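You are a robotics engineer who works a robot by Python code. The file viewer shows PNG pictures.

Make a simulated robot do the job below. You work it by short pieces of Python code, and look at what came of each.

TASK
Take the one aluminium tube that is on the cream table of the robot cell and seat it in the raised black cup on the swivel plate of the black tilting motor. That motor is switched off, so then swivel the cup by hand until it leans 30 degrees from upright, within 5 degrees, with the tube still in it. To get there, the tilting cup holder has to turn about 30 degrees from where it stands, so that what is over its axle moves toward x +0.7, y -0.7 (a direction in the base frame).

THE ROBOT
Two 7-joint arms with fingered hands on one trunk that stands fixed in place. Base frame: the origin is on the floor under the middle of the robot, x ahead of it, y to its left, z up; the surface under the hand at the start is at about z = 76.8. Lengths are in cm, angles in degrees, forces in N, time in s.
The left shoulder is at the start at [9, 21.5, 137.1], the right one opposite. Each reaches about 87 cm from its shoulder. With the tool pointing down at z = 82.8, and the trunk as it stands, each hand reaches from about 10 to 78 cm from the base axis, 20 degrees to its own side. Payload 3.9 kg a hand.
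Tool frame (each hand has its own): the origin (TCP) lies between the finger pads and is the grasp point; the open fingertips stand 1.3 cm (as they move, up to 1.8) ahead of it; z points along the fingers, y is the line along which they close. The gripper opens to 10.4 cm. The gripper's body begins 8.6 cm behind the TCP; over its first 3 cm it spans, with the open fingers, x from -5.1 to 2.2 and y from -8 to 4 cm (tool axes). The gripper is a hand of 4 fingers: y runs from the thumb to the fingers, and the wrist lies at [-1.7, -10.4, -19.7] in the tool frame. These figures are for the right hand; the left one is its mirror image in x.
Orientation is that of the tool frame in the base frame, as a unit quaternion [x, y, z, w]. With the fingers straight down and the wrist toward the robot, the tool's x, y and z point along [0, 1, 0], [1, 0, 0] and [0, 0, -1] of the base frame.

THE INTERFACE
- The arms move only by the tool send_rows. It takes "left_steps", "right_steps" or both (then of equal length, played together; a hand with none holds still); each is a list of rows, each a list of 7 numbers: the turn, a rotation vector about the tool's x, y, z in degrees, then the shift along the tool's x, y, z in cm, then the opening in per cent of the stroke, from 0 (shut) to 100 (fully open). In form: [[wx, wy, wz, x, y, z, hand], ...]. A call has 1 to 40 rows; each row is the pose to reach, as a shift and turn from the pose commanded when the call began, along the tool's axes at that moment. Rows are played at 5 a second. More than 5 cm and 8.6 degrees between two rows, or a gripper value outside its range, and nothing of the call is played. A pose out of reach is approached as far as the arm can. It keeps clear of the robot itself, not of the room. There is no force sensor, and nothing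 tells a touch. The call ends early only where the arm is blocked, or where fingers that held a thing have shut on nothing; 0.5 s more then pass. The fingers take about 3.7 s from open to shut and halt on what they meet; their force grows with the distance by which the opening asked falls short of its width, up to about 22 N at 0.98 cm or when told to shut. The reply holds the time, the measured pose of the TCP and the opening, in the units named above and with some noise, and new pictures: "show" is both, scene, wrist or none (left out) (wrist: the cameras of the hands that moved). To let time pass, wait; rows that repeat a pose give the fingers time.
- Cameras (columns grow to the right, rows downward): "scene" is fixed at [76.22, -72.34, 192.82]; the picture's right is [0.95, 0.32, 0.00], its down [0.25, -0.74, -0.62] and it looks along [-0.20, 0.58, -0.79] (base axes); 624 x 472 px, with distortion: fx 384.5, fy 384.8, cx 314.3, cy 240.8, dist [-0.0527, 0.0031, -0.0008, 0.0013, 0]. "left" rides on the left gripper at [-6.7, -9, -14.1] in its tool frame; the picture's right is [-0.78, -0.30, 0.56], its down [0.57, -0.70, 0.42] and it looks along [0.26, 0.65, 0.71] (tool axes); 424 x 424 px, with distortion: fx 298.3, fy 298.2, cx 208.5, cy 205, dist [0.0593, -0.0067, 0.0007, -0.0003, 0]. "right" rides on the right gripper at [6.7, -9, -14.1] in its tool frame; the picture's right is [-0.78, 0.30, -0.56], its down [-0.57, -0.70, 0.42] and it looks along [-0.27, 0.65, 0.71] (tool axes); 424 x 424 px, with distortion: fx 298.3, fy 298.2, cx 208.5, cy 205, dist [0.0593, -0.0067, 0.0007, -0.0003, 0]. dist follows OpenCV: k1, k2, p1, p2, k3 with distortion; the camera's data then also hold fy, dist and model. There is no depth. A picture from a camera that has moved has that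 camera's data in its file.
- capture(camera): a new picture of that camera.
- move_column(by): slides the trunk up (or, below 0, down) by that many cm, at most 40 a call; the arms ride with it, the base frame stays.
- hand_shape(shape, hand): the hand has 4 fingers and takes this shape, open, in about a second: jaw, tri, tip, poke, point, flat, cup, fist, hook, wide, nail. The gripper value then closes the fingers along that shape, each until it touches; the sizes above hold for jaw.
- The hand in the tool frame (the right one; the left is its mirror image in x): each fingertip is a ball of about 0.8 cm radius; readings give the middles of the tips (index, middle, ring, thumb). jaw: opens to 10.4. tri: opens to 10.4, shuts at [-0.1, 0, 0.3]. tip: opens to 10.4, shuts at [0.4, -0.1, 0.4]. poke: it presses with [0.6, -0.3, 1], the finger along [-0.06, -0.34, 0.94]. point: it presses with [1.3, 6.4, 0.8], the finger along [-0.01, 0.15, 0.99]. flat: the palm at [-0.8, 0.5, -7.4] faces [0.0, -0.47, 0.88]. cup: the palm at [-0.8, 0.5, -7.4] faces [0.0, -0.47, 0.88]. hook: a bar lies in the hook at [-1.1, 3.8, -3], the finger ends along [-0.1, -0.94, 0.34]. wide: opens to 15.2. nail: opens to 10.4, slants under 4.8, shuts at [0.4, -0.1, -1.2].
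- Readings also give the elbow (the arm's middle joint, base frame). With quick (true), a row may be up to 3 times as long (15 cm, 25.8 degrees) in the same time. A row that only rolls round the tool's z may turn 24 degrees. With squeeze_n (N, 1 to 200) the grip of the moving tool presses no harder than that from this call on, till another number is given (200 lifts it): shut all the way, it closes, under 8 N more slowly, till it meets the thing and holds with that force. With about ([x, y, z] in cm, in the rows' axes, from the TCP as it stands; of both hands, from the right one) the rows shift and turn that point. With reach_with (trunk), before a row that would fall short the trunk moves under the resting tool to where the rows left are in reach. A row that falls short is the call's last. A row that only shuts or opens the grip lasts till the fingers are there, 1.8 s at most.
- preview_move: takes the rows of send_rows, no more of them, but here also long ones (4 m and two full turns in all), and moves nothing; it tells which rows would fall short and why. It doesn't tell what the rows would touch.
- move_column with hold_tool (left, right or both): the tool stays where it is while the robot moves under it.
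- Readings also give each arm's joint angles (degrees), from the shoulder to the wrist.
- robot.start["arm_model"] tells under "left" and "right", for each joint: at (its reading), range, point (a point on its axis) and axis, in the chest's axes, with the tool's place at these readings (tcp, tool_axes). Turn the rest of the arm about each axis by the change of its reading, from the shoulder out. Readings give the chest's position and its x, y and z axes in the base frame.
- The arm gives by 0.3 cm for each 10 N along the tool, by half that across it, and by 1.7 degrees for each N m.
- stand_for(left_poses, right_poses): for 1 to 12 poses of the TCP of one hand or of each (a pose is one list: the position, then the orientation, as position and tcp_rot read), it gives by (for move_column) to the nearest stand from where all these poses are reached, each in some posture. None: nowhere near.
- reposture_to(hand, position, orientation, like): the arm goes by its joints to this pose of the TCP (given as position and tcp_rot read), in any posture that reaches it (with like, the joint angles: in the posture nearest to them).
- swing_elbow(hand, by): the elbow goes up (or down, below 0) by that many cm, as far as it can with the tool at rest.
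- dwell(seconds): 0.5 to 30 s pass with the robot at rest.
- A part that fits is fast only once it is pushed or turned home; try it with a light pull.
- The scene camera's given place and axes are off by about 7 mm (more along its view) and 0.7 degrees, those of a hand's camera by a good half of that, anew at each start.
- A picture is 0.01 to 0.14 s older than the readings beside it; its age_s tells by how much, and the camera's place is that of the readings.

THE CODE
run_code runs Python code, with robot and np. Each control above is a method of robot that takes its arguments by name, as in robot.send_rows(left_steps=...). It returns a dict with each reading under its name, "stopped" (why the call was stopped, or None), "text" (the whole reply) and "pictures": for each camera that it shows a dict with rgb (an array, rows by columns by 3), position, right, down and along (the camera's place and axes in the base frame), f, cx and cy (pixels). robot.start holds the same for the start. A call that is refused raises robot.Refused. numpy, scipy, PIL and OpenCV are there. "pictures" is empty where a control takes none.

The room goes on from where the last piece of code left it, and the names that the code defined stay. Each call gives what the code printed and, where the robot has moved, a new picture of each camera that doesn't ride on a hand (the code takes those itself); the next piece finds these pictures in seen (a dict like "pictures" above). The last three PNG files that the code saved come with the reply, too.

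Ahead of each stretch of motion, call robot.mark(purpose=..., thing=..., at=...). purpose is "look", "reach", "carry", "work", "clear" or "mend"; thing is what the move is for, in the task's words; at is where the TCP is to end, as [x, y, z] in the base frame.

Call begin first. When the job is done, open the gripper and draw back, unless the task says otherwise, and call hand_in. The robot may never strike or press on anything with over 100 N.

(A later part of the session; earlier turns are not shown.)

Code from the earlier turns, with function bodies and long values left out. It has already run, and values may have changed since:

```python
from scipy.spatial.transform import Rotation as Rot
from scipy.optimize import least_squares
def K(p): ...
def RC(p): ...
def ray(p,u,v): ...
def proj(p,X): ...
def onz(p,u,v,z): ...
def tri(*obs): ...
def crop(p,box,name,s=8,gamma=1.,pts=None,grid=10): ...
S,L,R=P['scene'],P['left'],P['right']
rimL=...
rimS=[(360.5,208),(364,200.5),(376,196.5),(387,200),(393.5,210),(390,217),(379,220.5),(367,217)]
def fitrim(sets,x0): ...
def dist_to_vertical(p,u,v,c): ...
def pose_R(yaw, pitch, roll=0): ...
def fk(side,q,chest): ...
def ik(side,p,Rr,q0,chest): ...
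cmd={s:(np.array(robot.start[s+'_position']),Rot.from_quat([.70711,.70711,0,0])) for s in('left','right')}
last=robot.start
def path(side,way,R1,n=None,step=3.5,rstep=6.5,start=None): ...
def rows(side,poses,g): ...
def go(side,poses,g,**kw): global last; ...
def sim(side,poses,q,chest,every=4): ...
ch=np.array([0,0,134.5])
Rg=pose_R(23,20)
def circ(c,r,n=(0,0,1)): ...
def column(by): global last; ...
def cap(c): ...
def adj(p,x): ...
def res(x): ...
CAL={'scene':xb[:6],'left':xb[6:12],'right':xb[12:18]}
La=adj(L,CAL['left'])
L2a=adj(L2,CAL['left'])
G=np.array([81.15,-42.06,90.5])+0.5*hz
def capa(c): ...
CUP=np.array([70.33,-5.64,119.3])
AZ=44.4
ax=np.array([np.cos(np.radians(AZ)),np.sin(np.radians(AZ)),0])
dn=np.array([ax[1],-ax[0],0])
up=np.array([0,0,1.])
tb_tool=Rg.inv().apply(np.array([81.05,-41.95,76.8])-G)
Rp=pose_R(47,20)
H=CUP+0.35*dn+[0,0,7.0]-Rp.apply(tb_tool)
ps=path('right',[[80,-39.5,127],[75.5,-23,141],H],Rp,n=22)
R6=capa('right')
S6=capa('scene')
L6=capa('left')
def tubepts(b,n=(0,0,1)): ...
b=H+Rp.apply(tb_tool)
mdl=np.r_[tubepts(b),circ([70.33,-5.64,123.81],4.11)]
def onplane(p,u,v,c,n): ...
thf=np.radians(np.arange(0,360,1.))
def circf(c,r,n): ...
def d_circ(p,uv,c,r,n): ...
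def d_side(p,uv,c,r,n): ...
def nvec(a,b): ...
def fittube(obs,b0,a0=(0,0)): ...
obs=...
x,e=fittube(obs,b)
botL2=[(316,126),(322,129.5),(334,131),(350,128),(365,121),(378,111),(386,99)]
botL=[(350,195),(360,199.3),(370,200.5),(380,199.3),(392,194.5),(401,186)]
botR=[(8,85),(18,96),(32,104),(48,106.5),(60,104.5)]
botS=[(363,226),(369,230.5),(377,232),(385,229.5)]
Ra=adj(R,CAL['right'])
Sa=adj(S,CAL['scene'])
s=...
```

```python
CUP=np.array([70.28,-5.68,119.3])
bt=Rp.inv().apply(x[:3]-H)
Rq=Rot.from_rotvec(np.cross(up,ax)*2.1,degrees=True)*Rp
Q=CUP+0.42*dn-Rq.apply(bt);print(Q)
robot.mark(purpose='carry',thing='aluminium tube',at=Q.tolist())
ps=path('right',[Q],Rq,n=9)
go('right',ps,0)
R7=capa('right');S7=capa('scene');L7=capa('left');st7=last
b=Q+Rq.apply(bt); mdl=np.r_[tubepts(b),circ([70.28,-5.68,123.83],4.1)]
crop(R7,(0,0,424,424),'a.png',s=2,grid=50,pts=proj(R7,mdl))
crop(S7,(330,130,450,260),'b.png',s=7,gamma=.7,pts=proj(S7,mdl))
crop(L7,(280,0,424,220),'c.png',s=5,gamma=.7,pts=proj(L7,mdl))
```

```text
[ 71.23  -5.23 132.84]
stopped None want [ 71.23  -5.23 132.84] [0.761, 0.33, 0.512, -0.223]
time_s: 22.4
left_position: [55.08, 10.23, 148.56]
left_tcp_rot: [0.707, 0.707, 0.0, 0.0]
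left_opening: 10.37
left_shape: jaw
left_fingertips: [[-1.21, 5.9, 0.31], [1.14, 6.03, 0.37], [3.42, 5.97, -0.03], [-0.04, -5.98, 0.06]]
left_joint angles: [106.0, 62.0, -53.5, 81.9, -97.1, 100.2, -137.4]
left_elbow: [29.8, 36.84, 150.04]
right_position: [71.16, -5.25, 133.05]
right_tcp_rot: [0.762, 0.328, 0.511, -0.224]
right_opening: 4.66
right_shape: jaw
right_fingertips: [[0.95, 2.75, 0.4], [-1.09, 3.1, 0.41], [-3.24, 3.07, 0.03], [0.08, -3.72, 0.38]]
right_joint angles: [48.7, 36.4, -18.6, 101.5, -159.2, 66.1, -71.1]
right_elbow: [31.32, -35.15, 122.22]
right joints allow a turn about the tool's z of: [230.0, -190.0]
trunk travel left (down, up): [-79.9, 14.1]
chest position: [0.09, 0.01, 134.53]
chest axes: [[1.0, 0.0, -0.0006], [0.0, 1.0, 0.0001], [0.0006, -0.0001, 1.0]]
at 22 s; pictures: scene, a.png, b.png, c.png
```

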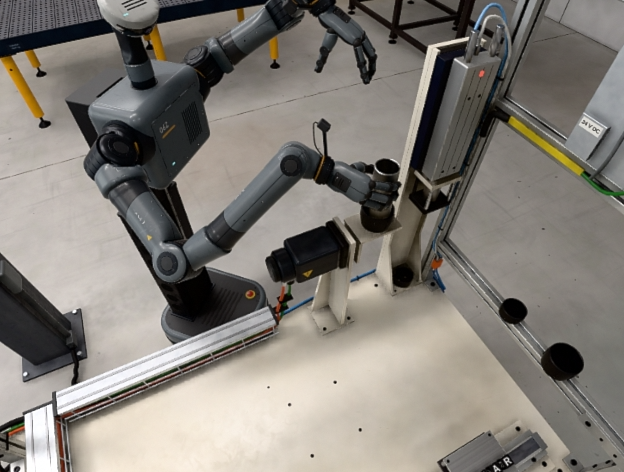

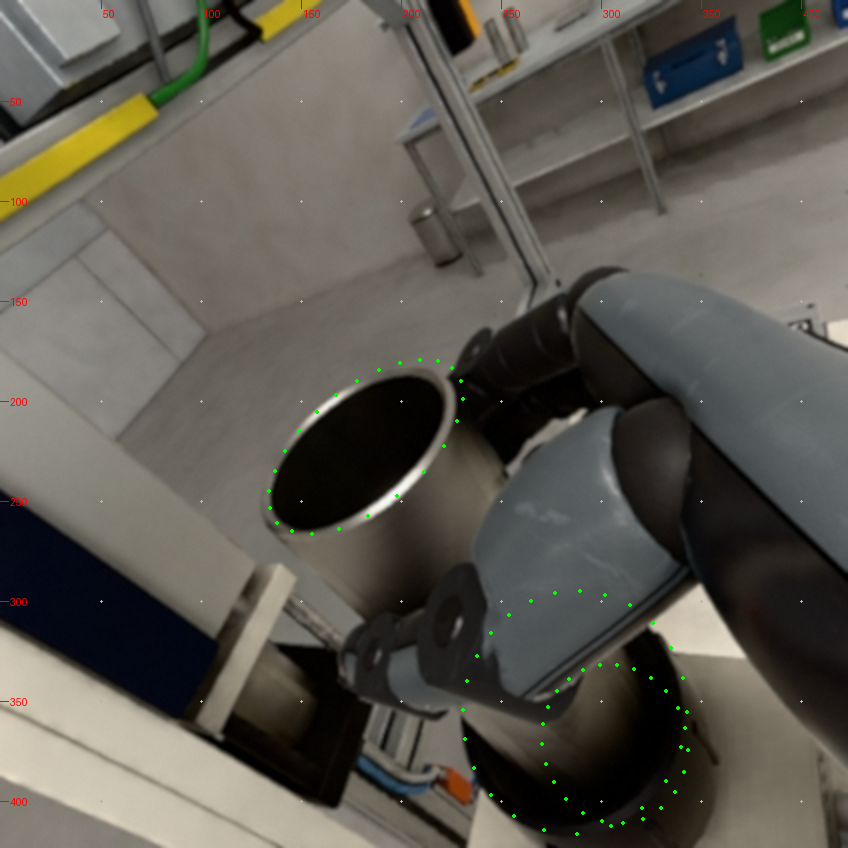

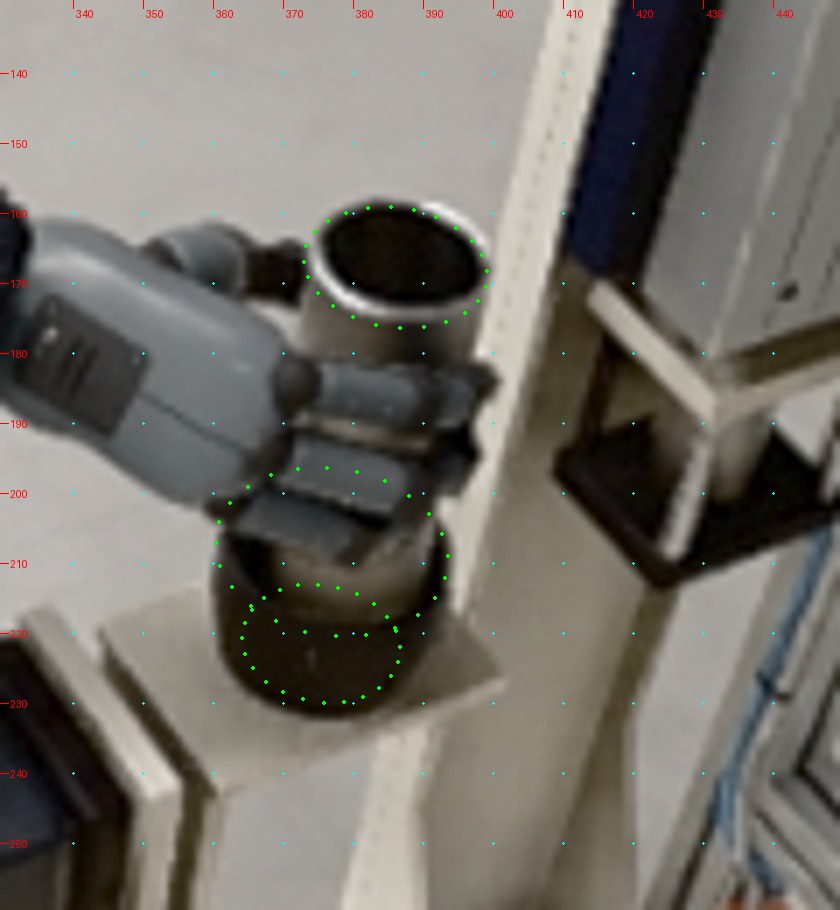

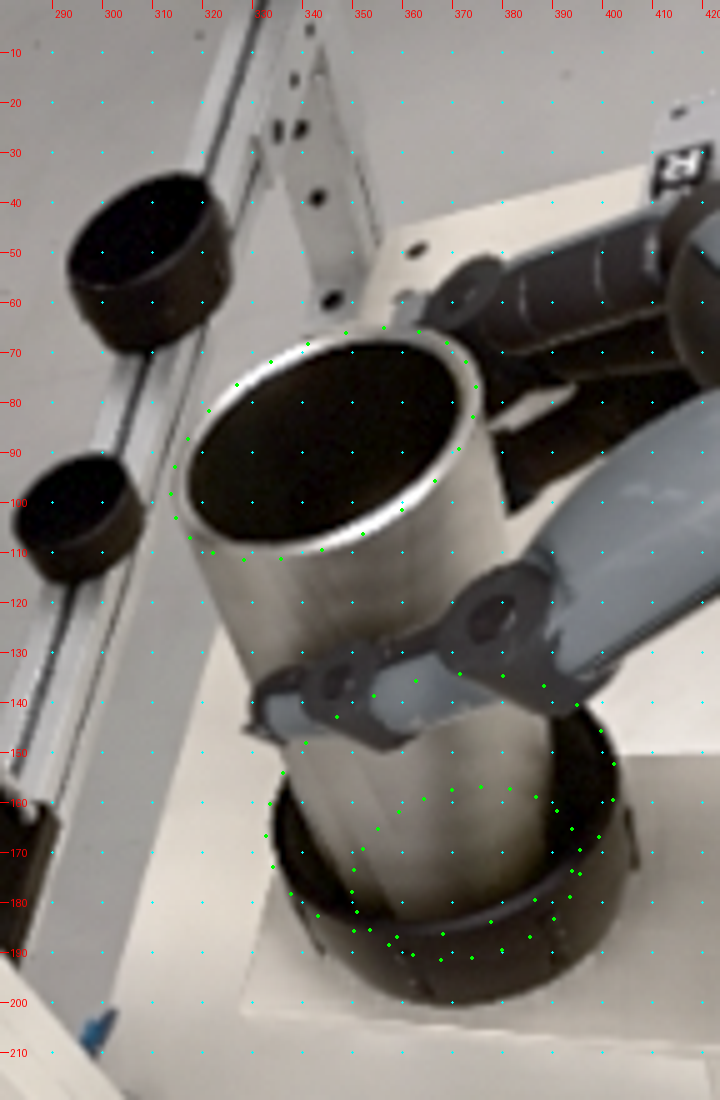

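```python
AX0=np.array([70.28,-5.68,115.2])
def hold(lat,h,deg,al=0):
    t=np.radians(deg); return AX0+al*ax+(lat*np.cos(t)+h*np.sin(t))*dn+(-lat*np.sin(t)+h*np.cos(t))*up
def vcam(side,p,Rr):
    ref,stt={'right':(R7,st7),'left':(L7,st7)}[side]
    R0=Rot.from_quat(stt[side+'_tcp_rot']);D=Rr*R0.inv();q=dict(ref)
    q['position']=p+D.apply(ref['position']-np.array(stt[side+'_position']))
    for k in('right','down','along'): q[k]=D.apply(ref[k])
    return q
key=np.array([hold(0,8.6,30),hold(0,22,32),hold(-4.4,3.7,30,-6.8),hold(4.4,3.7,30,-6.8),hold(4.4,3.7,30,5)])
for back,lat,dz,yaw,pit in [(14,0,2,47,22),(18,0,1,47,22),(18,5,1,65,22),(17,10,0,75,22),(15,14,-2,85,22)]:
    T=Q-back*ax+lat*dn+dz*up;Rr=pose_R(yaw,pit);c=vcam('right',T,Rr)
    print(back,lat,dz,yaw,c['position'],proj(c,key).round(0).tolist())
    sim('right',path('right',[T],Rr),last['right_joint angles'],ch,100)
```

```text
14 0 2 47 [ 47.47 -16.77 146.47] [[183.0, 305.0], [152.0, 190.0], [225.0, 385.0], [263.0, 327.0], [185.0, 318.0]]
[ 70.1  -6.3 133.1] [  47.   38.  -17.  104. -158.   66.  -71.] 0.0 elb [ 30. -36. 122.] wr [ 50. -13. 139.]
[ 61.2 -15.  134.8] [  30.   52.   -1.  123. -143.   69.  -74.] 0.0 elb [ 22. -44. 121.] wr [ 41. -22. 141.]
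18 0 1 47 [ 44.62 -19.57 145.47] [[153.0, 299.0], [124.0, 190.0], [185.0, 373.0], [230.0, 319.0], [161.0, 313.0]]
[ 70.1  -6.4 132.9] [  46.   38.  -17.  104. -158.   66.  -71.] 0.0 elb [ 30. -36. 122.] wr [ 50. -13. 139.]
[ 58.4 -17.8 133.8] [  20.   55.    7.  127. -139.   67.  -75.] 0.0 elb [ 18. -45. 121.] wr [ 38. -24. 140.]
18 5 1 65 [ 49.33 -27.31 145.47] [[157.0, 296.0], [139.0, 186.0], [165.0, 386.0], [229.0, 335.0], [172.0, 302.0]]
[ 70.4  -6.7 132.9] [  46.   39.  -17.  103. -155.   64.  -74.] 0.0 elb [ 30. -37. 122.] wr [ 50. -14. 139.]
[ 61.9 -21.4 133.8] [  20.   55.    8.  106. -107.   52. -113.] 0.0 elb [ 18. -46. 121.] wr [ 44. -34. 140.]
17 10 0 75 [ 54.76 -32.27 144.47] [[141.0, 308.0], [125.0, 194.0], [131.0, 411.0], [211.0, 360.0], [164.0, 307.0]]
[ 70.8  -6.7 132.8] [  47.   39.  -17.  102. -155.   63.  -74.] 0.0 elb [ 30. -36. 122.] wr [ 51. -14. 139.]
[ 66.1 -24.3 132.8] [  29.   50.    5.   86.  -92.   57. -140.] 0.0 elb [ 22. -43. 120.] wr [ 51. -40. 139.]
15 14 -2 85 [ 60.54 -35.57 142.47] [[121.0, 311.0], [105.0, 193.0], [92.0, 424.0], [186.0, 378.0], [155.0, 305.0]]
[ 71.2  -6.8 132.7] [  46.   39.  -17.  101. -154.   62.  -76.] 0.0 elb [ 30. -37. 122.] wr [ 51. -14. 139.]
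[ 70.3 -25.7 130.8] [  41.   44.    3.   62.  -85.   66. -161.] 0.0 elb [ 27. -40. 122.] wr [ 58. -44. 137.]
at 22 s; pictures: none, as the robot has not moved
```

```python
T=Q-18*ax+4*dn+1*up
robot.mark(purpose='clear',thing='aluminium tube',at=T.tolist())
h47=np.array([np.cos(np.radians(47)),np.sin(np.radians(47)),0])
ps=[cmd['right']]+path('right',[Q-3*h47,Q-7*h47+0.2*dn,T],Rq,n=10)
print(robot.preview_move(right_steps=rows('right',ps,100))['text'])
go('right',ps,100)
R8=capa('right');S8=capa('scene');L8=capa('left');st8=last
crop(R8,(0,0,424,424),'a.png',s=2,grid=50,pts=proj(R8,mdl))
crop(S8,(330,130,450,260),'b.png',s=7,gamma=.7,pts=proj(S8,mdl))
crop(L8,(280,0,424,220),'c.png',s=5,gamma=.7,pts=proj(L8,mdl))
```

```text
every row is in reach
right fingertips at the last pose, as now bent (base frame): [[63.6, -22.1, 134.6], [63.4, -22.9, 132.8], [62.6, -23.7, 131.0], [58.6, -18.0, 133.9]]
stopped None want [ 61.17 -20.68 133.84] [0.761, 0.33, 0.512, -0.223]
time_s: 26.7
left_position: [54.92, 10.26, 148.56]
left_tcp_rot: [0.707, 0.707, 0.0, 0.0]
left_opening: 10.37
left_shape: jaw
left_fingertips: [[-1.21, 5.9, 0.31], [1.14, 6.03, 0.37], [3.42, 5.97, -0.03], [-0.04, -5.98, 0.06]]
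left_joint angles: [105.8, 62.0, -53.5, 82.2, -97.1, 100.1, -137.3]
left_elbow: [29.8, 36.84, 150.04]
right_position: [61.08, -20.56, 133.99]
right_tcp_rot: [0.762, 0.328, 0.511, -0.224]
right_opening: 10.13
right_shape: jaw
right_fingertips: [[1.21, 5.89, 0.32], [-1.11, 6.01, 0.37], [-3.51, 6.03, 0.1], [-0.01, -5.96, 0.09]]
right_joint angles: [20.6, 57.2, 6.8, 120.6, -135.4, 61.8, -79.2]
right_elbow: [18.13, -46.03, 121.85]
right joints allow a turn about the tool's z of: [310.0, -180.0]
trunk travel left (down, up): [-79.9, 14.1]
chest position: [0.09, -0.02, 134.81]
chest axes: [[1.0, 0.0, -0.0001], [0.0, 1.0, 0.0001], [0.0001, -0.0001, 1.0]]
at 27 s; pictures: scene, a.png, b.png, c.png
```

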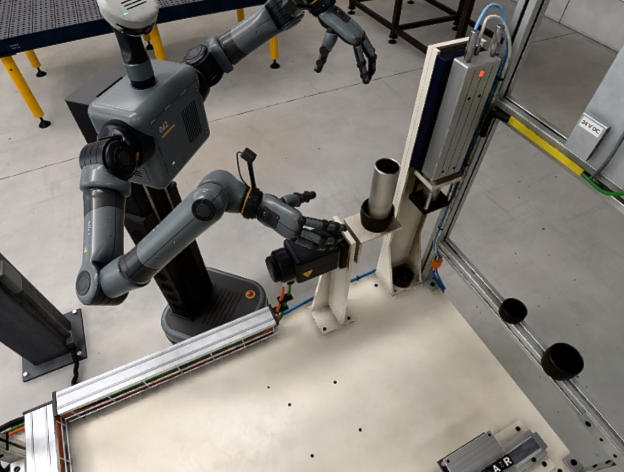

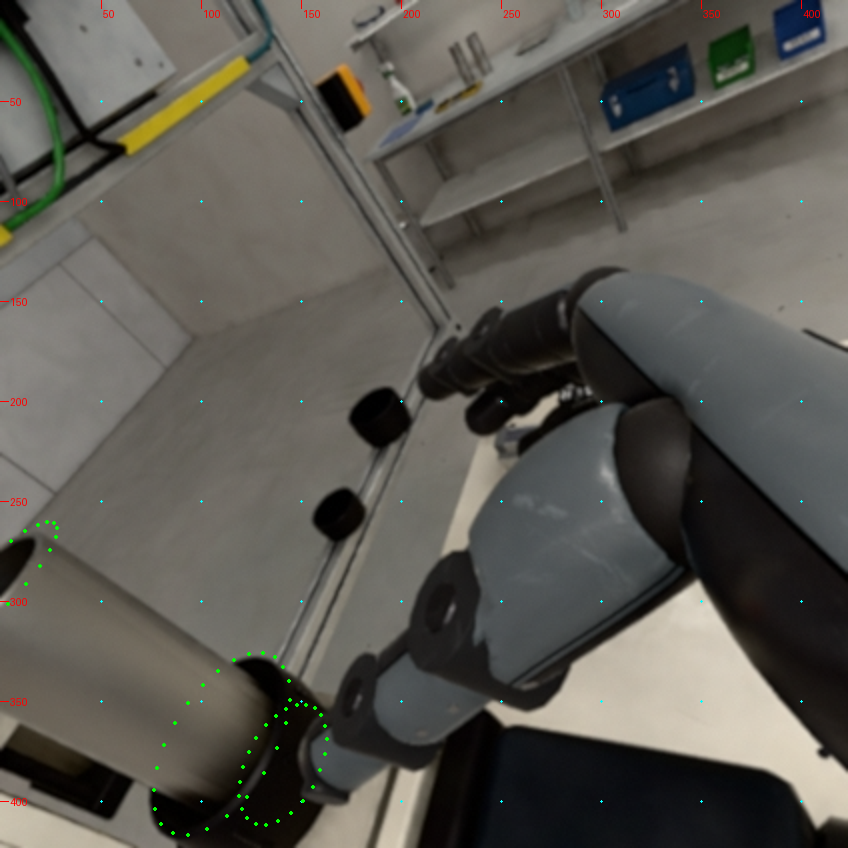

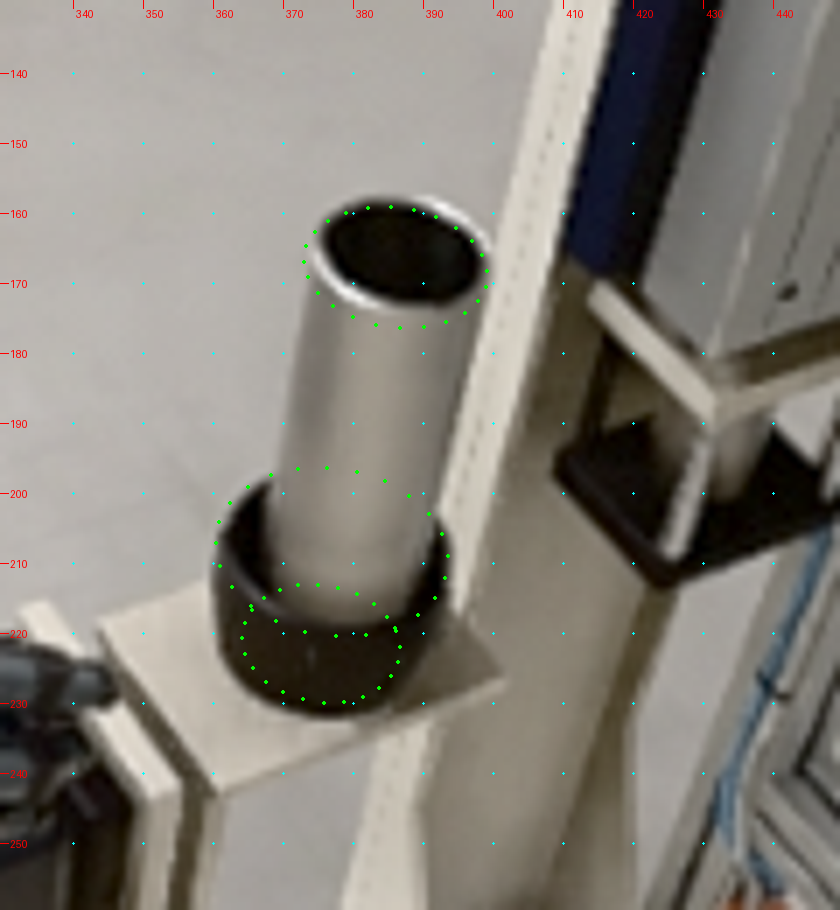

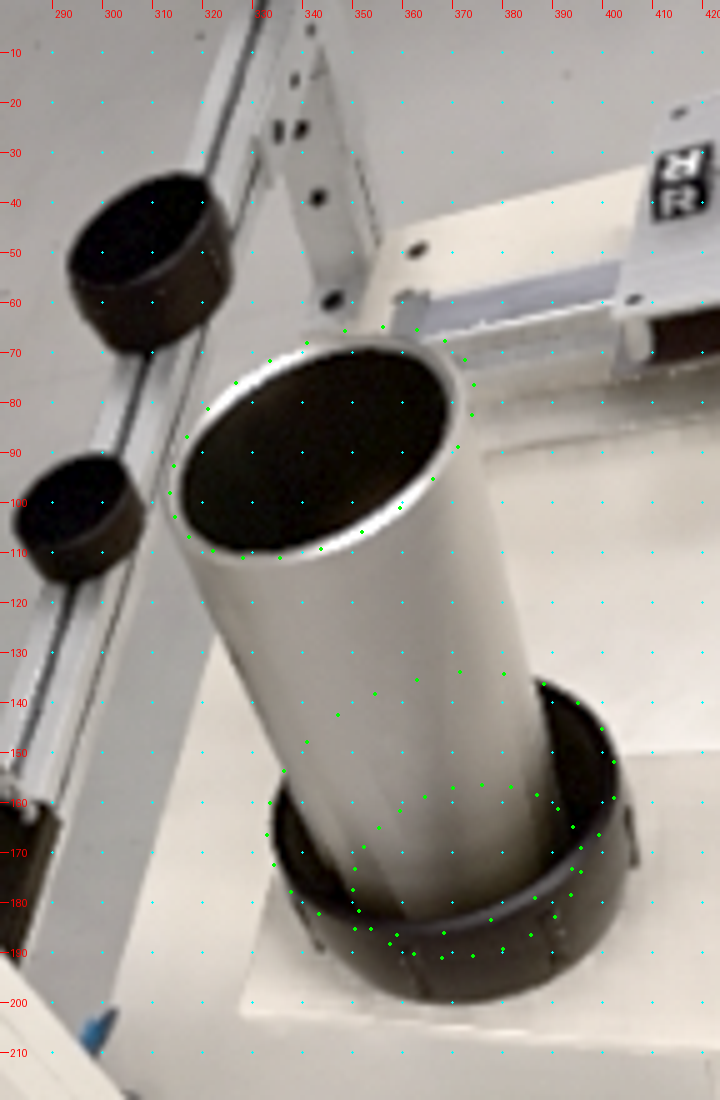

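```python
robot.mark(purpose='reach',thing='black cup on the swivel plate',at=hold(-5.5,7.6,0).tolist())
last=robot.hand_shape(shape='poke',hand='left');print(last['text'])
L9=capa('left');S9=capa('scene')
crop(L9,(0,0,424,424),'a.png',s=2,grid=50,gamma=.7)
crop(S9,(290,0,400,100),'b.png',s=8,gamma=.6)
```

```text
time_s: 28.3
left_position: [54.91, 10.26, 148.56]
left_tcp_rot: [0.707, 0.707, 0.0, 0.0]
left_opening: 0.0
left_shape: poke
left_fingertips: [[-0.6, -0.64, 0.15], [1.08, -0.31, -3.98], [3.06, -0.75, -5.12], [-1.79, 0.19, -3.32]]
left_joint angles: [105.8, 62.0, -53.5, 82.2, -97.1, 100.1, -137.3]
left_elbow: [29.8, 36.84, 150.04]
right_position: [61.1, -20.55, 133.97]
right_tcp_rot: [0.762, 0.328, 0.511, -0.224]
right_opening: 10.13
right_shape: jaw
right_fingertips: [[1.21, 5.89, 0.32], [-1.11, 6.01, 0.37], [-3.51, 6.03, 0.1], [-0.01, -5.96, 0.09]]
right_joint angles: [20.6, 57.1, 6.8, 120.5, -135.4, 61.8, -79.2]
right_elbow: [18.13, -46.03, 121.85]
trunk travel left (down, up): [-79.9, 14.1]
chest position: [0.08, -0.01, 134.81]
chest axes: [[1.0, 0.0, -0.0001], [0.0, 1.0, 0.0], [0.0001, 0.0, 1.0]]
at 28 s; pictures: scene, a.png, b.png
```

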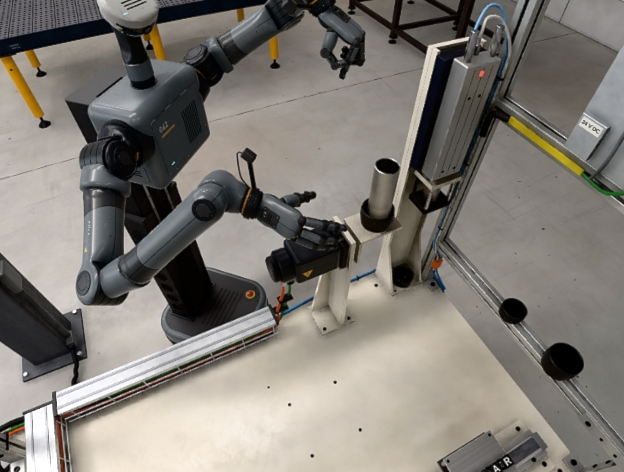

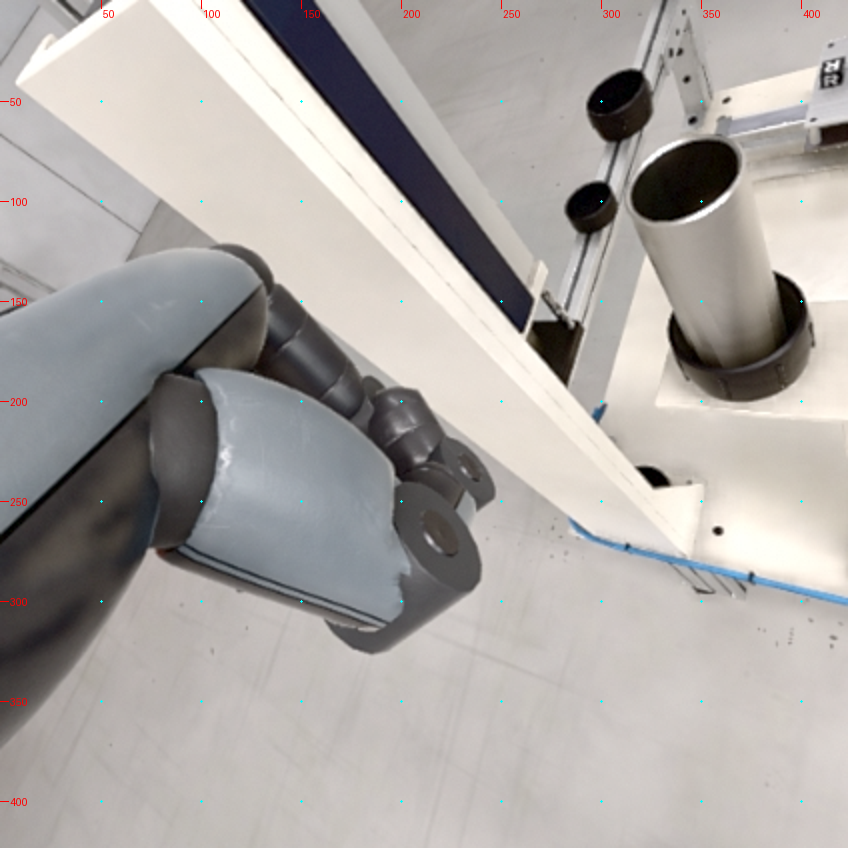

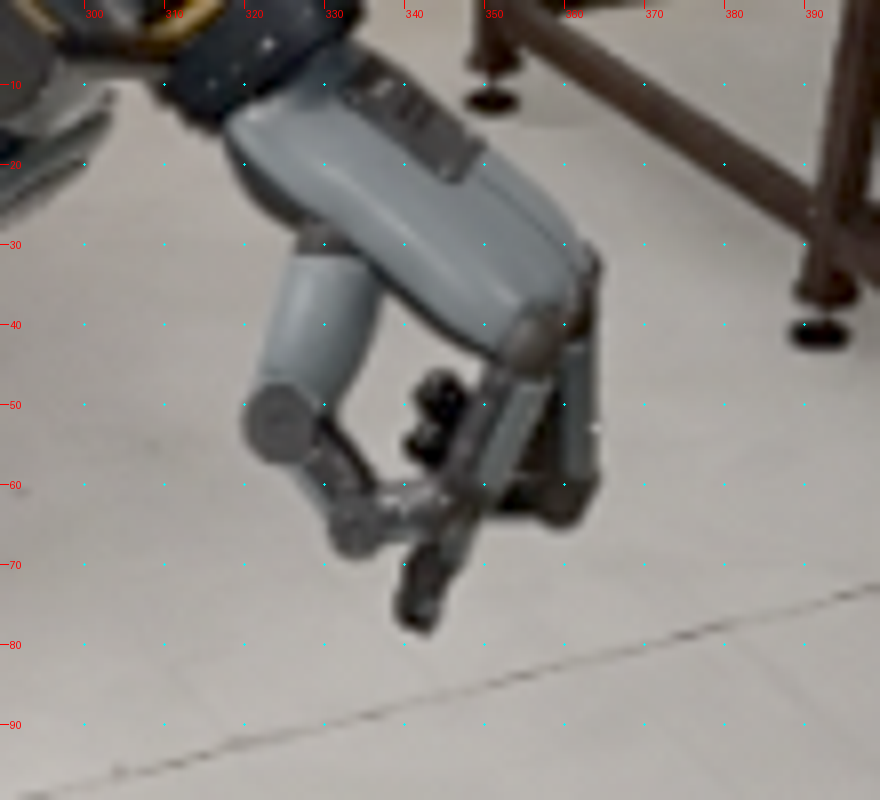

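```python
tipL=np.array([-0.6,-0.64,0.15]); fL=np.array([0.06,-0.34,0.94]);fL/=np.linalg.norm(fL)
def pokeR(pit,rho):
    f=np.cos(np.radians(pit))*dn-np.sin(np.radians(pit))*up
    u=np.sin(np.radians(pit))*dn+np.cos(np.radians(pit))*up
    w=np.cos(np.radians(rho))*u+np.sin(np.radians(rho))*ax
    yt=np.array([0,1.,0]);yt-=fL*(yt@fL);yt/=np.linalg.norm(yt)
    return Rot.from_matrix(np.c_[np.cross(w,f),w,f]@np.c_[np.cross(yt,fL),yt,fL].T)
def rel(X): return np.array([(X-AX0)@v for v in (ax,dn,up)]).round(1)
HC=7.0
for rho in (0,30,50,70,90):
    Rl=pokeR(15,rho);T=hold(-6.5,HC,0)-Rl.apply(tipL)
    print('rho',rho,'turn',np.degrees((cmd['left'][1].inv()*Rl).magnitude()))
    ps=path('left',[T-7*dn+5*up,T],Rl)
    sim('left',ps,last['left_joint angles'],ch,5)
    print({k:rel(T+Rl.apply(v)).tolist() for k,v in dict(mid=[1.1,3.2,-2],ring=[3.4,3,-3],thumb=[-1.5,-2.3,-2.7],cam=[-6.7,-9,-14.1],wrist=[1.7,-10.4,-19.7]).items()})
    print(robot.preview_move(left_steps=rows('left',ps,0))['text'])
p,Rr=cmd['right'];print({k:rel(p+Rr.apply(v)).tolist() for k,v in dict(thumb=[0,-6.9,0],cam=[6.7,-9,-14.1],wrist=[-1.7,-10.4,-19.7]).items()})
print('column',rel(np.array([72.9,8.4,125])))
```

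```text
rho 0 turn 104.19886447239055
[ 55.1  10.2 147.6] [ 104.   64.  -53.   85.  -97.   97. -136.] 0.0 elb [ 30.  38. 149.] wr [ 44.  12. 167.]
[ 56.3   9.2 140.9] [  86.   78.  -48.  110. -105.   68. -128.] 0.0 elb [ 25.  45. 144.] wr [ 40.  16. 155.]
[ 58.7   6.9 132.3] [  56.   82.  -41.  128. -155.   34.  -97.] 0.01 elb [ 22.  48. 137.] wr [ 40.  19. 136.]
[ 62.7   2.9 125.9] [  22.   40.  -21.  104. -163.  -10. -141.] 0.01 elb [ 21.  39. 115.] wr [ 47.  18. 120.]
[ 66.1  -0.5 122.8] [  34.   29.  -30.   74. -163.  -46. -147.] 0.0 elb [ 26.  33. 115.] wr [ 55.  15. 111.]
{'mid': [1.8, -8.9, 10.7], 'ring': [4.2, -9.7, 10.4], 'thumb': [-0.7, -9.3, 5.1], 'cam': [-5.2, -20.4, -2.6], 'wrist': [3.6, -25.3, -4.4]}
every row is in reach
left fingertips at the last pose, as now bent (base frame): [[65.6, -1.1, 122.4], [64.2, 3.2, 122.3], [64.9, 5.2, 121.8], [62.4, 0.8, 122.9]]
rho 30 turn 94.51585739083092
[ 55.1  10.2 147.5] [ 104.   64.  -53.   85.  -97.   97. -136.] 0.0 elb [ 30.  38. 149.] wr [ 44.  12. 167.]
[ 56.5   9.1 139.7] [  85.   79.  -49.  112. -108.   68. -117.] 0.01 elb [ 25.  45. 144.] wr [ 40.  15. 153.]
[ 59.6   6.4 130.2] [  31.   55.  -17.  128. -163.   47. -106.] 0.21 elb [ 22.  44. 122.] wr [ 40.  16. 133.]
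[ 64.2   1.7 124.2] [  12.   12.  -13.  101. -163.   -7. -148.] 0.0 elb [ 16.  27. 107.] wr [ 46.  12. 116.]
[ 66.1  -0.3 122.5] [  18.    9.  -15.   86. -163.  -26. -148.] 0.0 elb [ 19.  26. 108.] wr [ 49.   9. 111.]
{'mid': [3.0, -9.2, 9.4], 'ring': [4.9, -10.3, 8.0], 'thumb': [-1.9, -9.1, 5.8], 'cam': [-10.9, -19.2, 1.6], 'wrist': [-4.8, -25.2, -4.1]}
every row is in reach
left fingertips at the last pose, as now bent (base frame): [[65.6, -1.1, 122.4], [63.5, 2.8, 121.5], [63.6, 4.5, 120.2], [62.5, 0.6, 123.4]]
rho 50 turn 91.77268794398431
[ 55.1  10.2 147.5] [ 104.   64.  -53.   85.  -97.   97. -135.] 0.0 elb [ 30.  38. 149.] wr [ 44.  12. 167.]
[ 56.5   9.2 139.6] [  87.   77.  -49.  111. -108.   72. -112.] 0.01 elb [ 26.  44. 144.] wr [ 40.  15. 154.]
[ 59.5   6.4 130. ] [  63.   74.  -50.  130. -163.   59.  -66.] 0.01 elb [ 25.  46. 136.] wr [ 39.  14. 134.]
[ 64.1   1.8 123.9] [   5.  -11.   -6.  105. -158.    4. -164.] 0.01 elb [ 12.  16. 106.] wr [ 43.   8. 119.]
[ 66.1  -0.2 122.2] [  10.   -9.   -9.   91. -158.  -15. -157.] 0.0 elb [ 15.  17. 107.] wr [ 46.   5. 114.]
{'mid': [3.4, -9.5, 8.3], 'ring': [4.6, -10.7, 6.4], 'thumb': [-2.4, -8.9, 6.5], 'cam': [-13.2, -18.1, 5.7], 'wrist': [-9.9, -24.5, -1.5]}
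left hand would fall short: row 12, 13, 14, 15, 16, 17, 18, 19 (row 12: joint 5 at its end (1 is at the shoulder); short by 1.8 cm and 6.0 degrees; another posture of the arm reaches the last pose; with reach_with the robot looks for a place from which the rows are in reach)
left fingertips at the last pose, as now bent (base frame): [[65.6, -1.1, 122.4], [62.9, 2.3, 121.2], [62.5, 3.7, 119.5], [62.6, 0.6, 123.7]]
rho 70 turn 92.37214592840327
[ 55.1  10.2 147.5] [ 104.   64.  -53.   85.  -97.   98. -135.] 0.0 elb [ 30.  38. 149.] wr [ 44.  12. 167.]
[ 56.4   9.2 139.5] [  88.   76.  -50.  110. -108.   76. -108.] 0.0 elb [ 26.  44. 145.] wr [ 41.  14. 154.]
[ 59.4   6.5 129.8] [  69.   72.  -53.  128. -154.   68.  -60.] 0.01 elb [ 27.  45. 138.] wr [ 39.  12. 136.]
[ 64.    1.8 123.7] [ 122.   29. -127.  110. -163.   87.   24.] 0.0 elb [ 34.  21. 152.] wr [ 42.   5. 122.]
[ 66.   -0.2 121.9] [ 115.   20. -126.   98. -163.   93.   31.] 0.0 elb [ 36.  17. 147.] wr [ 44.   1. 118.]
{'mid': [3.4, -9.8, 7.1], 'ring': [3.7, -11.1, 5.0], 'thumb': [-2.6, -8.6, 7.4], 'cam': [-13.8, -16.9, 10.3], 'wrist': [-13.7, -23.4, 2.5]}
every row is in reach
left fingertips at the last pose, as now bent (base frame): [[65.6, -1.1, 122.3], [62.3, 1.8, 121.2], [61.4, 2.7, 119.4], [62.8, 0.7, 124.0]]
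rho 90 turn 96.24849560336065
[ 55.1  10.2 147.5] [ 104.   63.  -53.   85.  -97.   98. -135.] 0.0 elb [ 30.  38. 149.] wr [ 44.  12. 167.]
[ 56.2   9.3 140. ] [  91.   73.  -51.  106. -105.   82. -106.] 0.0 elb [ 27.  43. 145.] wr [ 41.  14. 156.]
[ 58.8   6.8 130.7] [  76.   72.  -54.  124. -138.   74.  -60.] 0.01 elb [ 28.  44. 140.] wr [ 39.  11. 141.]
[ 63.1   2.5 124.2] [  95.   52.  -91.  116. -163.   84.   -5.] 0.02 elb [ 34.  34. 143.] wr [ 41.   4. 128.]
[ 65.8  -0.3 121.7] [ 101.   35. -102.  102. -163.   90.   17.] 0.0 elb [ 37.  26. 143.] wr [ 44.  -1. 123.]
{'mid': [2.9, -10.1, 6.1], 'ring': [2.4, -11.4, 4.0], 'thumb': [-2.5, -8.4, 8.3], 'cam': [-12.8, -15.7, 14.8], 'wrist': [-15.9, -22.1, 7.5]}
every row is in reach
left fingertips at the last pose, as now bent (base frame): [[65.6, -1.1, 122.3], [61.9, 1.2, 121.5], [60.5, 1.6, 119.8], [63.1, 0.9, 124.2]]
{'thumb': [-17.3, -2.5, 18.7], 'cam': [-28.0, -4.1, 30.2], 'wrist': [-36.4, -5.2, 24.5]}
column [11.7 -8.2  9.8]
at 28 s; pictures: scene
```

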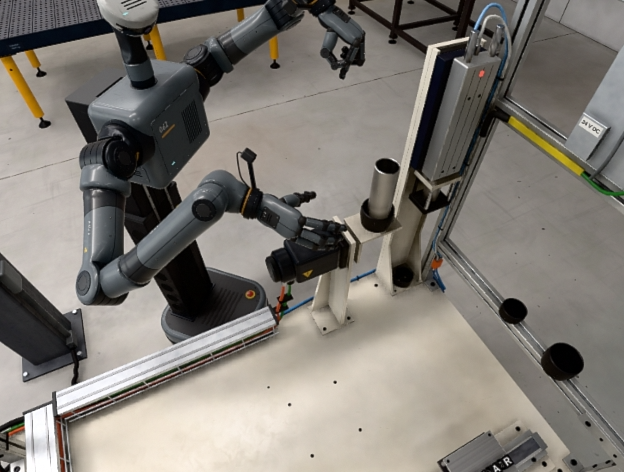

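```python
out=[]
for pit in (20,28,35):
  for yw in (0,12):
    for rho in (-30,80,100,120):
        Rl=Rot.from_euler('z',yw,degrees=True)*pokeR(pit,rho);T=hold(-6.5,HC,0)-Rl.apply(tipL)
        ps=path('left',[T-6*dn+6*up,T],Rl,n=8)+[(hold(-4.85,HC,30)-Rl.apply(tipL),Rl)]
        q=np.array(last['left_joint angles']);qs=[q]
        for p,Rr in ps: q,e=ik('left',p,Rr,q,ch);qs.append(q)
        qs=np.array(qs)
        print(pit,yw,rho,'j5min',qs[:,4].min().round(),'travel',np.abs(np.diff(qs,axis=0)).sum().round(),q.round(),'elb',fk('left',q,ch)[2][3].round(),'cam',rel(p+Rl.apply([-6.7,-9,-14.1])))
```

```text
20 0 -30 j5min -163.0 travel 507.0 [  64.   34.  -56.   51. -163.  -60. -147.] elb [ 35.  31. 127.] cam [  1.9 -15.6  -0.7]
20 0 80 j5min -163.0 travel 547.0 [ 107.   26. -108.   89. -161.   83.   11.] elb [ 37.  21. 145.] cam [-13.5 -10.   14.9]
20 0 100 j5min -163.0 travel 433.0 [  87.   31.  -78.   88. -163.   88.   -5.] elb [ 38.  26. 137.] cam [-11.7  -8.4  19.1]
20 0 120 j5min -154.0 travel 370.0 [  81.   28.  -62.   82. -154.   91.   -9.] elb [ 38.  25. 134.] cam [-8.5 -7.2 22.5]
20 12 -30 j5min -163.0 travel 535.0 [  54.   37.  -48.   66. -163.  -43. -158.] elb [ 33.  34. 124.] cam [ -1.2 -15.7  -0.7]
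20 12 80 j5min -163.0 travel 508.0 [  99.   21.  -97.   81. -163.   96.    2.] elb [ 38.  19. 141.] cam [-15.2  -6.9  14.9]
20 12 100 j5min -163.0 travel 437.0 [  88.   22.  -76.   79. -163.   99.   -4.] elb [ 38.  21. 136.] cam [-13.1  -5.8  19.1]
20 12 120 j5min -155.0 travel 393.0 [  84.   20.  -63.   73. -155.  100.   -3.] elb [ 38.  21. 134.] cam [-9.7 -5.3 22.5]
28 0 -30 j5min -154.0 travel 456.0 [  71.   39.  -69.   55. -154.  -54. -145.] elb [ 36.  32. 130.] cam [  1.9 -16.8   1.5]
28 0 80 j5min -163.0 travel 486.0 [ 103.   30. -100.   90. -161.   82.   -4.] elb [ 37.  23. 144.] cam [-13.5  -9.   16.1]
28 0 100 j5min -163.0 travel 390.0 [  83.   29.  -70.   87. -163.   90.  -19.] elb [ 38.  26. 135.] cam [-11.7  -6.9  20.1]
28 0 120 j5min -149.0 travel 349.0 [  85.   26.  -63.   77. -149.   94.  -16.] elb [ 38.  24. 136.] cam [-8.5 -5.2 23.2]
28 12 -30 j5min -163.0 travel 462.0 [  58.   41.  -51.   71. -163.  -34. -151.] elb [ 33.  35. 126.] cam [ -1.5 -16.8   1.5]
28 12 80 j5min -163.0 travel 458.0 [  96.   24.  -91.   83. -163.   95.  -10.] elb [ 38.  21. 140.] cam [-15.   -6.   16.1]
28 12 100 j5min -163.0 travel 402.0 [  86.   21.  -70.   77. -163.  101.  -15.] elb [ 38.  21. 135.] cam [-12.8  -4.3  20.1]
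28 12 120 j5min -150.0 travel 375.0 [  88.   18.  -64.   67. -150.  102.   -9.] elb [ 38.  20. 136.] cam [-9.3 -3.3 23.2]
35 0 -30 j5min -145.0 travel 503.0 [  79.   42.  -82.   57. -145.  -52. -142.] elb [ 36.  32. 134.] cam [  1.9 -17.5   3.5]
35 0 80 j5min -163.0 travel 440.0 [  97.   33.  -91.   91. -161.   82.  -18.] elb [ 37.  25. 142.] cam [-13.5  -8.   17.1]
35 0 100 j5min -162.0 travel 363.0 [  82.   28.  -66.   85. -162.   93.  -28.] elb [ 38.  25. 134.] cam [-11.7  -5.4  20.7]
35 0 120 j5min -145.0 travel 334.0 [  88.   24.  -65.   72. -145.   96.  -22.] elb [ 38.  22. 137.] cam [-8.5 -3.4 23.7]
35 12 -30 j5min -158.0 travel 409.0 [  64.   45.  -59.   74. -158.  -29. -146.] elb [ 33.  36. 129.] cam [ -1.6 -17.5   3.5]
35 12 80 j5min -163.0 travel 422.0 [  93.   25.  -84.   83. -163.   95.  -21.] elb [ 38.  22. 139.] cam [-14.7  -5.   17.1]
35 12 100 j5min -161.0 travel 381.0 [  86.   20.  -68.   74. -161.  102.  -23.] elb [ 38.  21. 135.] cam [-12.5  -2.9  20.7]
35 12 120 j5min -145.0 travel 363.0 [  91.   16.  -65.   61. -145.  103.  -15.] elb [ 38.  18. 137.] cam [-8.9 -1.6 23.7]
at 28 s; pictures: none, as the robot has not moved
```

```python
def RL(pit): return Rot.from_euler('z',-8,degrees=True)*pokeR(pit,112)
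Rl=RL(22);T=hold(-6.3,HC,0)-Rl.apply(tipL)
ps=path('left',[T-7*dn+6*up,T],Rl)
sim('left',ps,last['left_joint angles'],ch,4)
for p,Rr in ps[::4]: print({k:rel(p+Rr.apply(v)).tolist() for k,v in dict(tip=tipL,ring=[5,4,-3],cam=[-6.7,-9,-14.1],wrist=[1.7,-10.4,-19.7]).items()})
push=[(hold(-4.85,HC,a)-RL(22+a/5).apply(tipL),RL(22+a/5)) for a in range(0,36,5)]
pv=robot.preview_move(left_steps=rows('left',ps+push,0))['text'];print(pv)
if pv.startswith('every'):
    robot.mark(purpose='reach',thing='black cup on the swivel plate',at=T.tolist())
    go('left',ps,0)
    R10=capa('right');S10=capa('scene');L10=capa('left');st10=last
    crop(R10,(0,250,200,424),'a.png',s=4,grid=20,gamma=.6,pts=proj(R10,mdl))
    crop(S10,(310,140,430,260),'b.png',s=7,gamma=.7,pts=proj(S10,mdl))
    crop(L10,(0,0,424,424),'c.png',s=2,grid=50,gamma=.7,pts=proj(L10,np.r_[mdl,[hold(-6.3,HC,0),hold(-4.05,HC,0)]]))
```

```text
[ 55.1  10.2 147.5] [ 104.   63.  -53.   84.  -97.   99. -134.] 0.0 elb [ 30.  38. 149.] wr [ 44.  12. 167.]
[ 56.2   9.2 141.7] [  95.   68.  -52.   98. -101.   89. -112.] 0.0 elb [ 29.  41. 146.] wr [ 43.  13. 160.]
[ 58.1   7.3 133.9] [  85.   70.  -54.  111. -115.   80.  -78.] 0.0 elb [ 29.  42. 143.] wr [ 42.  11. 149.]
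[ 61.2   4.1 127.1] [  78.   60.  -58.  114. -138.   81.  -43.] 0.0 elb [ 32.  40. 138.] wr [ 42.   7. 139.]
[ 64.7   0.6 122.8] [  74.   46.  -62.  107. -154.   86.  -20.] 0.0 elb [ 35.  35. 134.] wr [ 44.   2. 132.]
[ 65.8  -0.5 121.6] [  73.   42.  -63.  103. -159.   87.  -14.] 0.0 elb [ 36.  33. 132.] wr [ 45.  -0. 130.]
{'tip': [-0.6, -21.9, 32.2], 'ring': [6.7, -23.0, 35.2], 'cam': [-10.7, -23.6, 46.5], 'wrist': [-6.0, -30.8, 51.8]}
{'tip': [-0.5, -20.3, 26.4], 'ring': [6.5, -23.3, 28.5], 'cam': [-9.9, -23.0, 41.1], 'wrist': [-6.4, -32.0, 44.4]}
{'tip': [-0.4, -17.4, 18.8], 'ring': [5.6, -22.6, 18.9], 'cam': [-9.1, -21.8, 33.5], 'wrist': [-8.1, -32.0, 33.8]}
{'tip': [-0.2, -12.8, 12.2], 'ring': [3.9, -19.1, 9.9], 'cam': [-8.7, -19.1, 26.3], 'wrist': [-10.8, -28.7, 23.6]}
{'tip': [-0.1, -7.8, 8.1], 'ring': [2.4, -14.2, 4.0], 'cam': [-8.8, -15.4, 21.4], 'wrist': [-13.3, -23.4, 16.9]}
every row is in reach
left fingertips at the last pose, as now bent (base frame): [[70.2, -5.7, 123.9], [66.4, -3.5, 124.5], [64.4, -3.2, 123.5], [68.6, -3.7, 126.5]]
stopped None want [ 65.76  -0.53 121.6 ] [0.14, 0.829, -0.205, 0.501]
time_s: 32.8
left_position: [65.58, -0.8, 121.56]
left_tcp_rot: [0.138, 0.83, -0.204, 0.5]
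left_opening: 0.0
left_shape: poke
left_fingertips: [[-0.69, -0.12, 0.29], [1.08, -0.29, -4.46], [2.94, -0.67, -5.43], [-0.78, -0.51, -3.99]]
left_joint angles: [76.2, 42.0, -65.7, 102.6, -156.7, 86.4, -12.0]
left_elbow: [35.65, 32.63, 133.69]
right_position: [61.11, -20.53, 133.98]
right_tcp_rot: [0.762, 0.328, 0.511, -0.224]
right_opening: 10.13
right_shape: jaw
right_fingertips: [[1.21, 5.89, 0.32], [-1.11, 6.01, 0.37], [-3.51, 6.03, 0.1], [-0.01, -5.96, 0.09]]
right_joint angles: [20.8, 57.2, 6.8, 120.5, -135.3, 61.9, -79.2]
right_elbow: [18.21, -46.35, 121.92]
left joints allow a turn about the tool's z of: [60.0, -250.0]
trunk travel left (down, up): [-79.9, 14.1]
chest position: [0.03, -0.01, 134.62]
chest axes: [[1.0, 0.0, 0.0], [0.0, 1.0, 0.0], [0.0, 0.0, 1.0]]
at 33 s; pictures: scene, a.png, b.png, c.png
```

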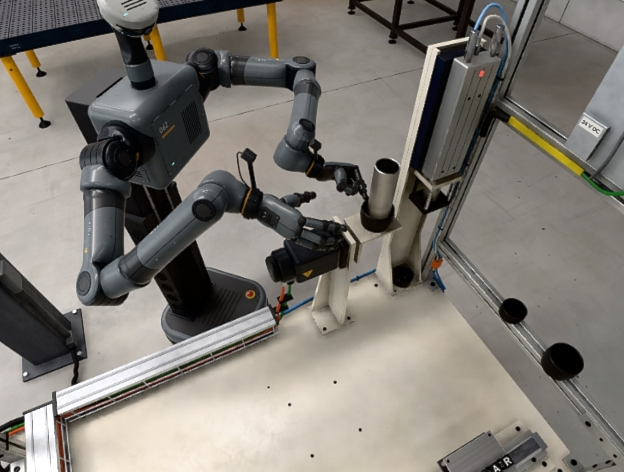

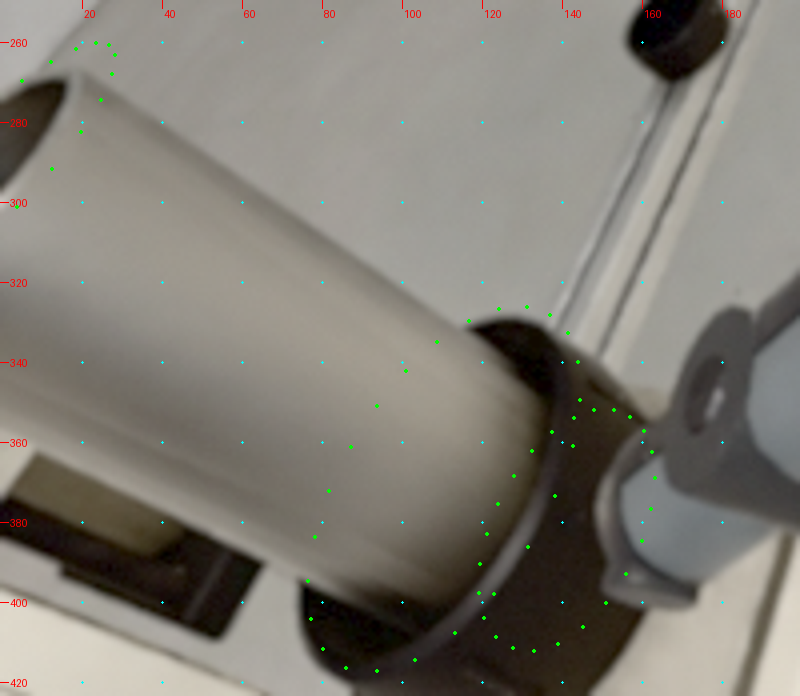

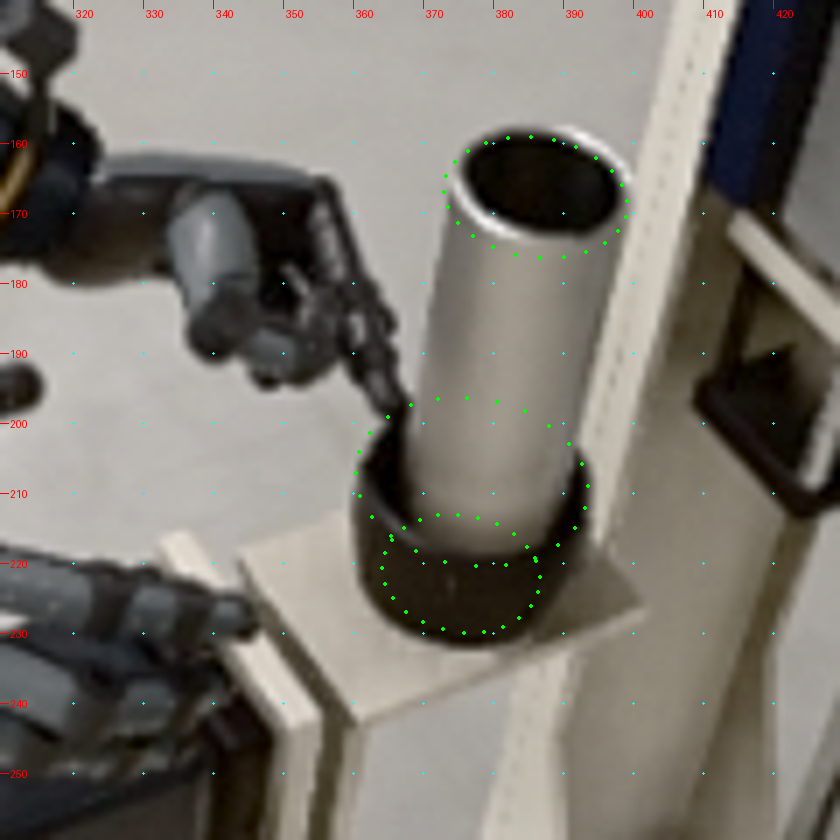

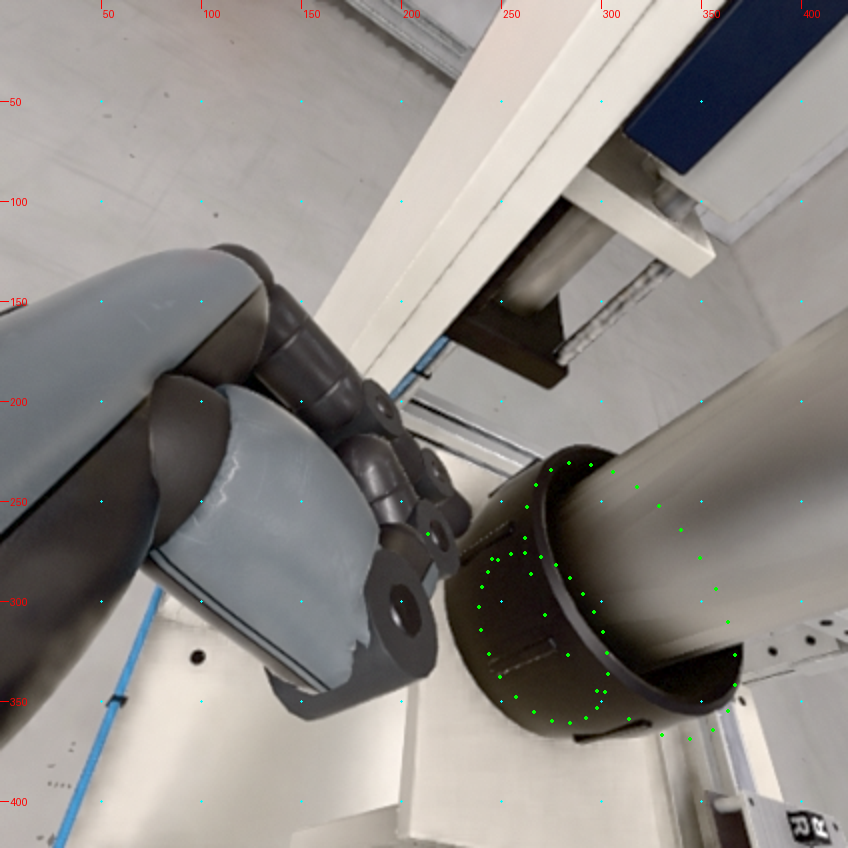

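```python
def tipW(st,side='left',i=0): return np.array(st[side+'_position'])+Rot.from_quat(st[side+'_tcp_rot']).apply(st[side+'_fingertips'][i])
r=robot.capture(camera='left');L10raw=r['pictures']['left'];print(r['text'])
L10=adj(L10raw,CAL['left'])
print(rel(tipW(st10)),proj(L10,tipW(st10)),proj(L10raw,tipW(st10)))
crop(L10,(190,210,390,424),'a.png',s=5,gamma=.55,pts=proj(L10,[tipW(st10)]))
R10raw=cap('right')
crop(R10raw,(65,315,200,424),'b.png',s=7,gamma=.5)
crop(L,(140,130,230,230),'c.png',s=8,gamma=.6,pts=proj(La,[tipW(robot.start,'left',i) for i in range(3)]))
```

```text
taken
[ 0.2 -6.2  6.9] [[213.55 264.17]] [[218.02 264.25]]
at 33 s; pictures: a.png, b.png, c.png
```

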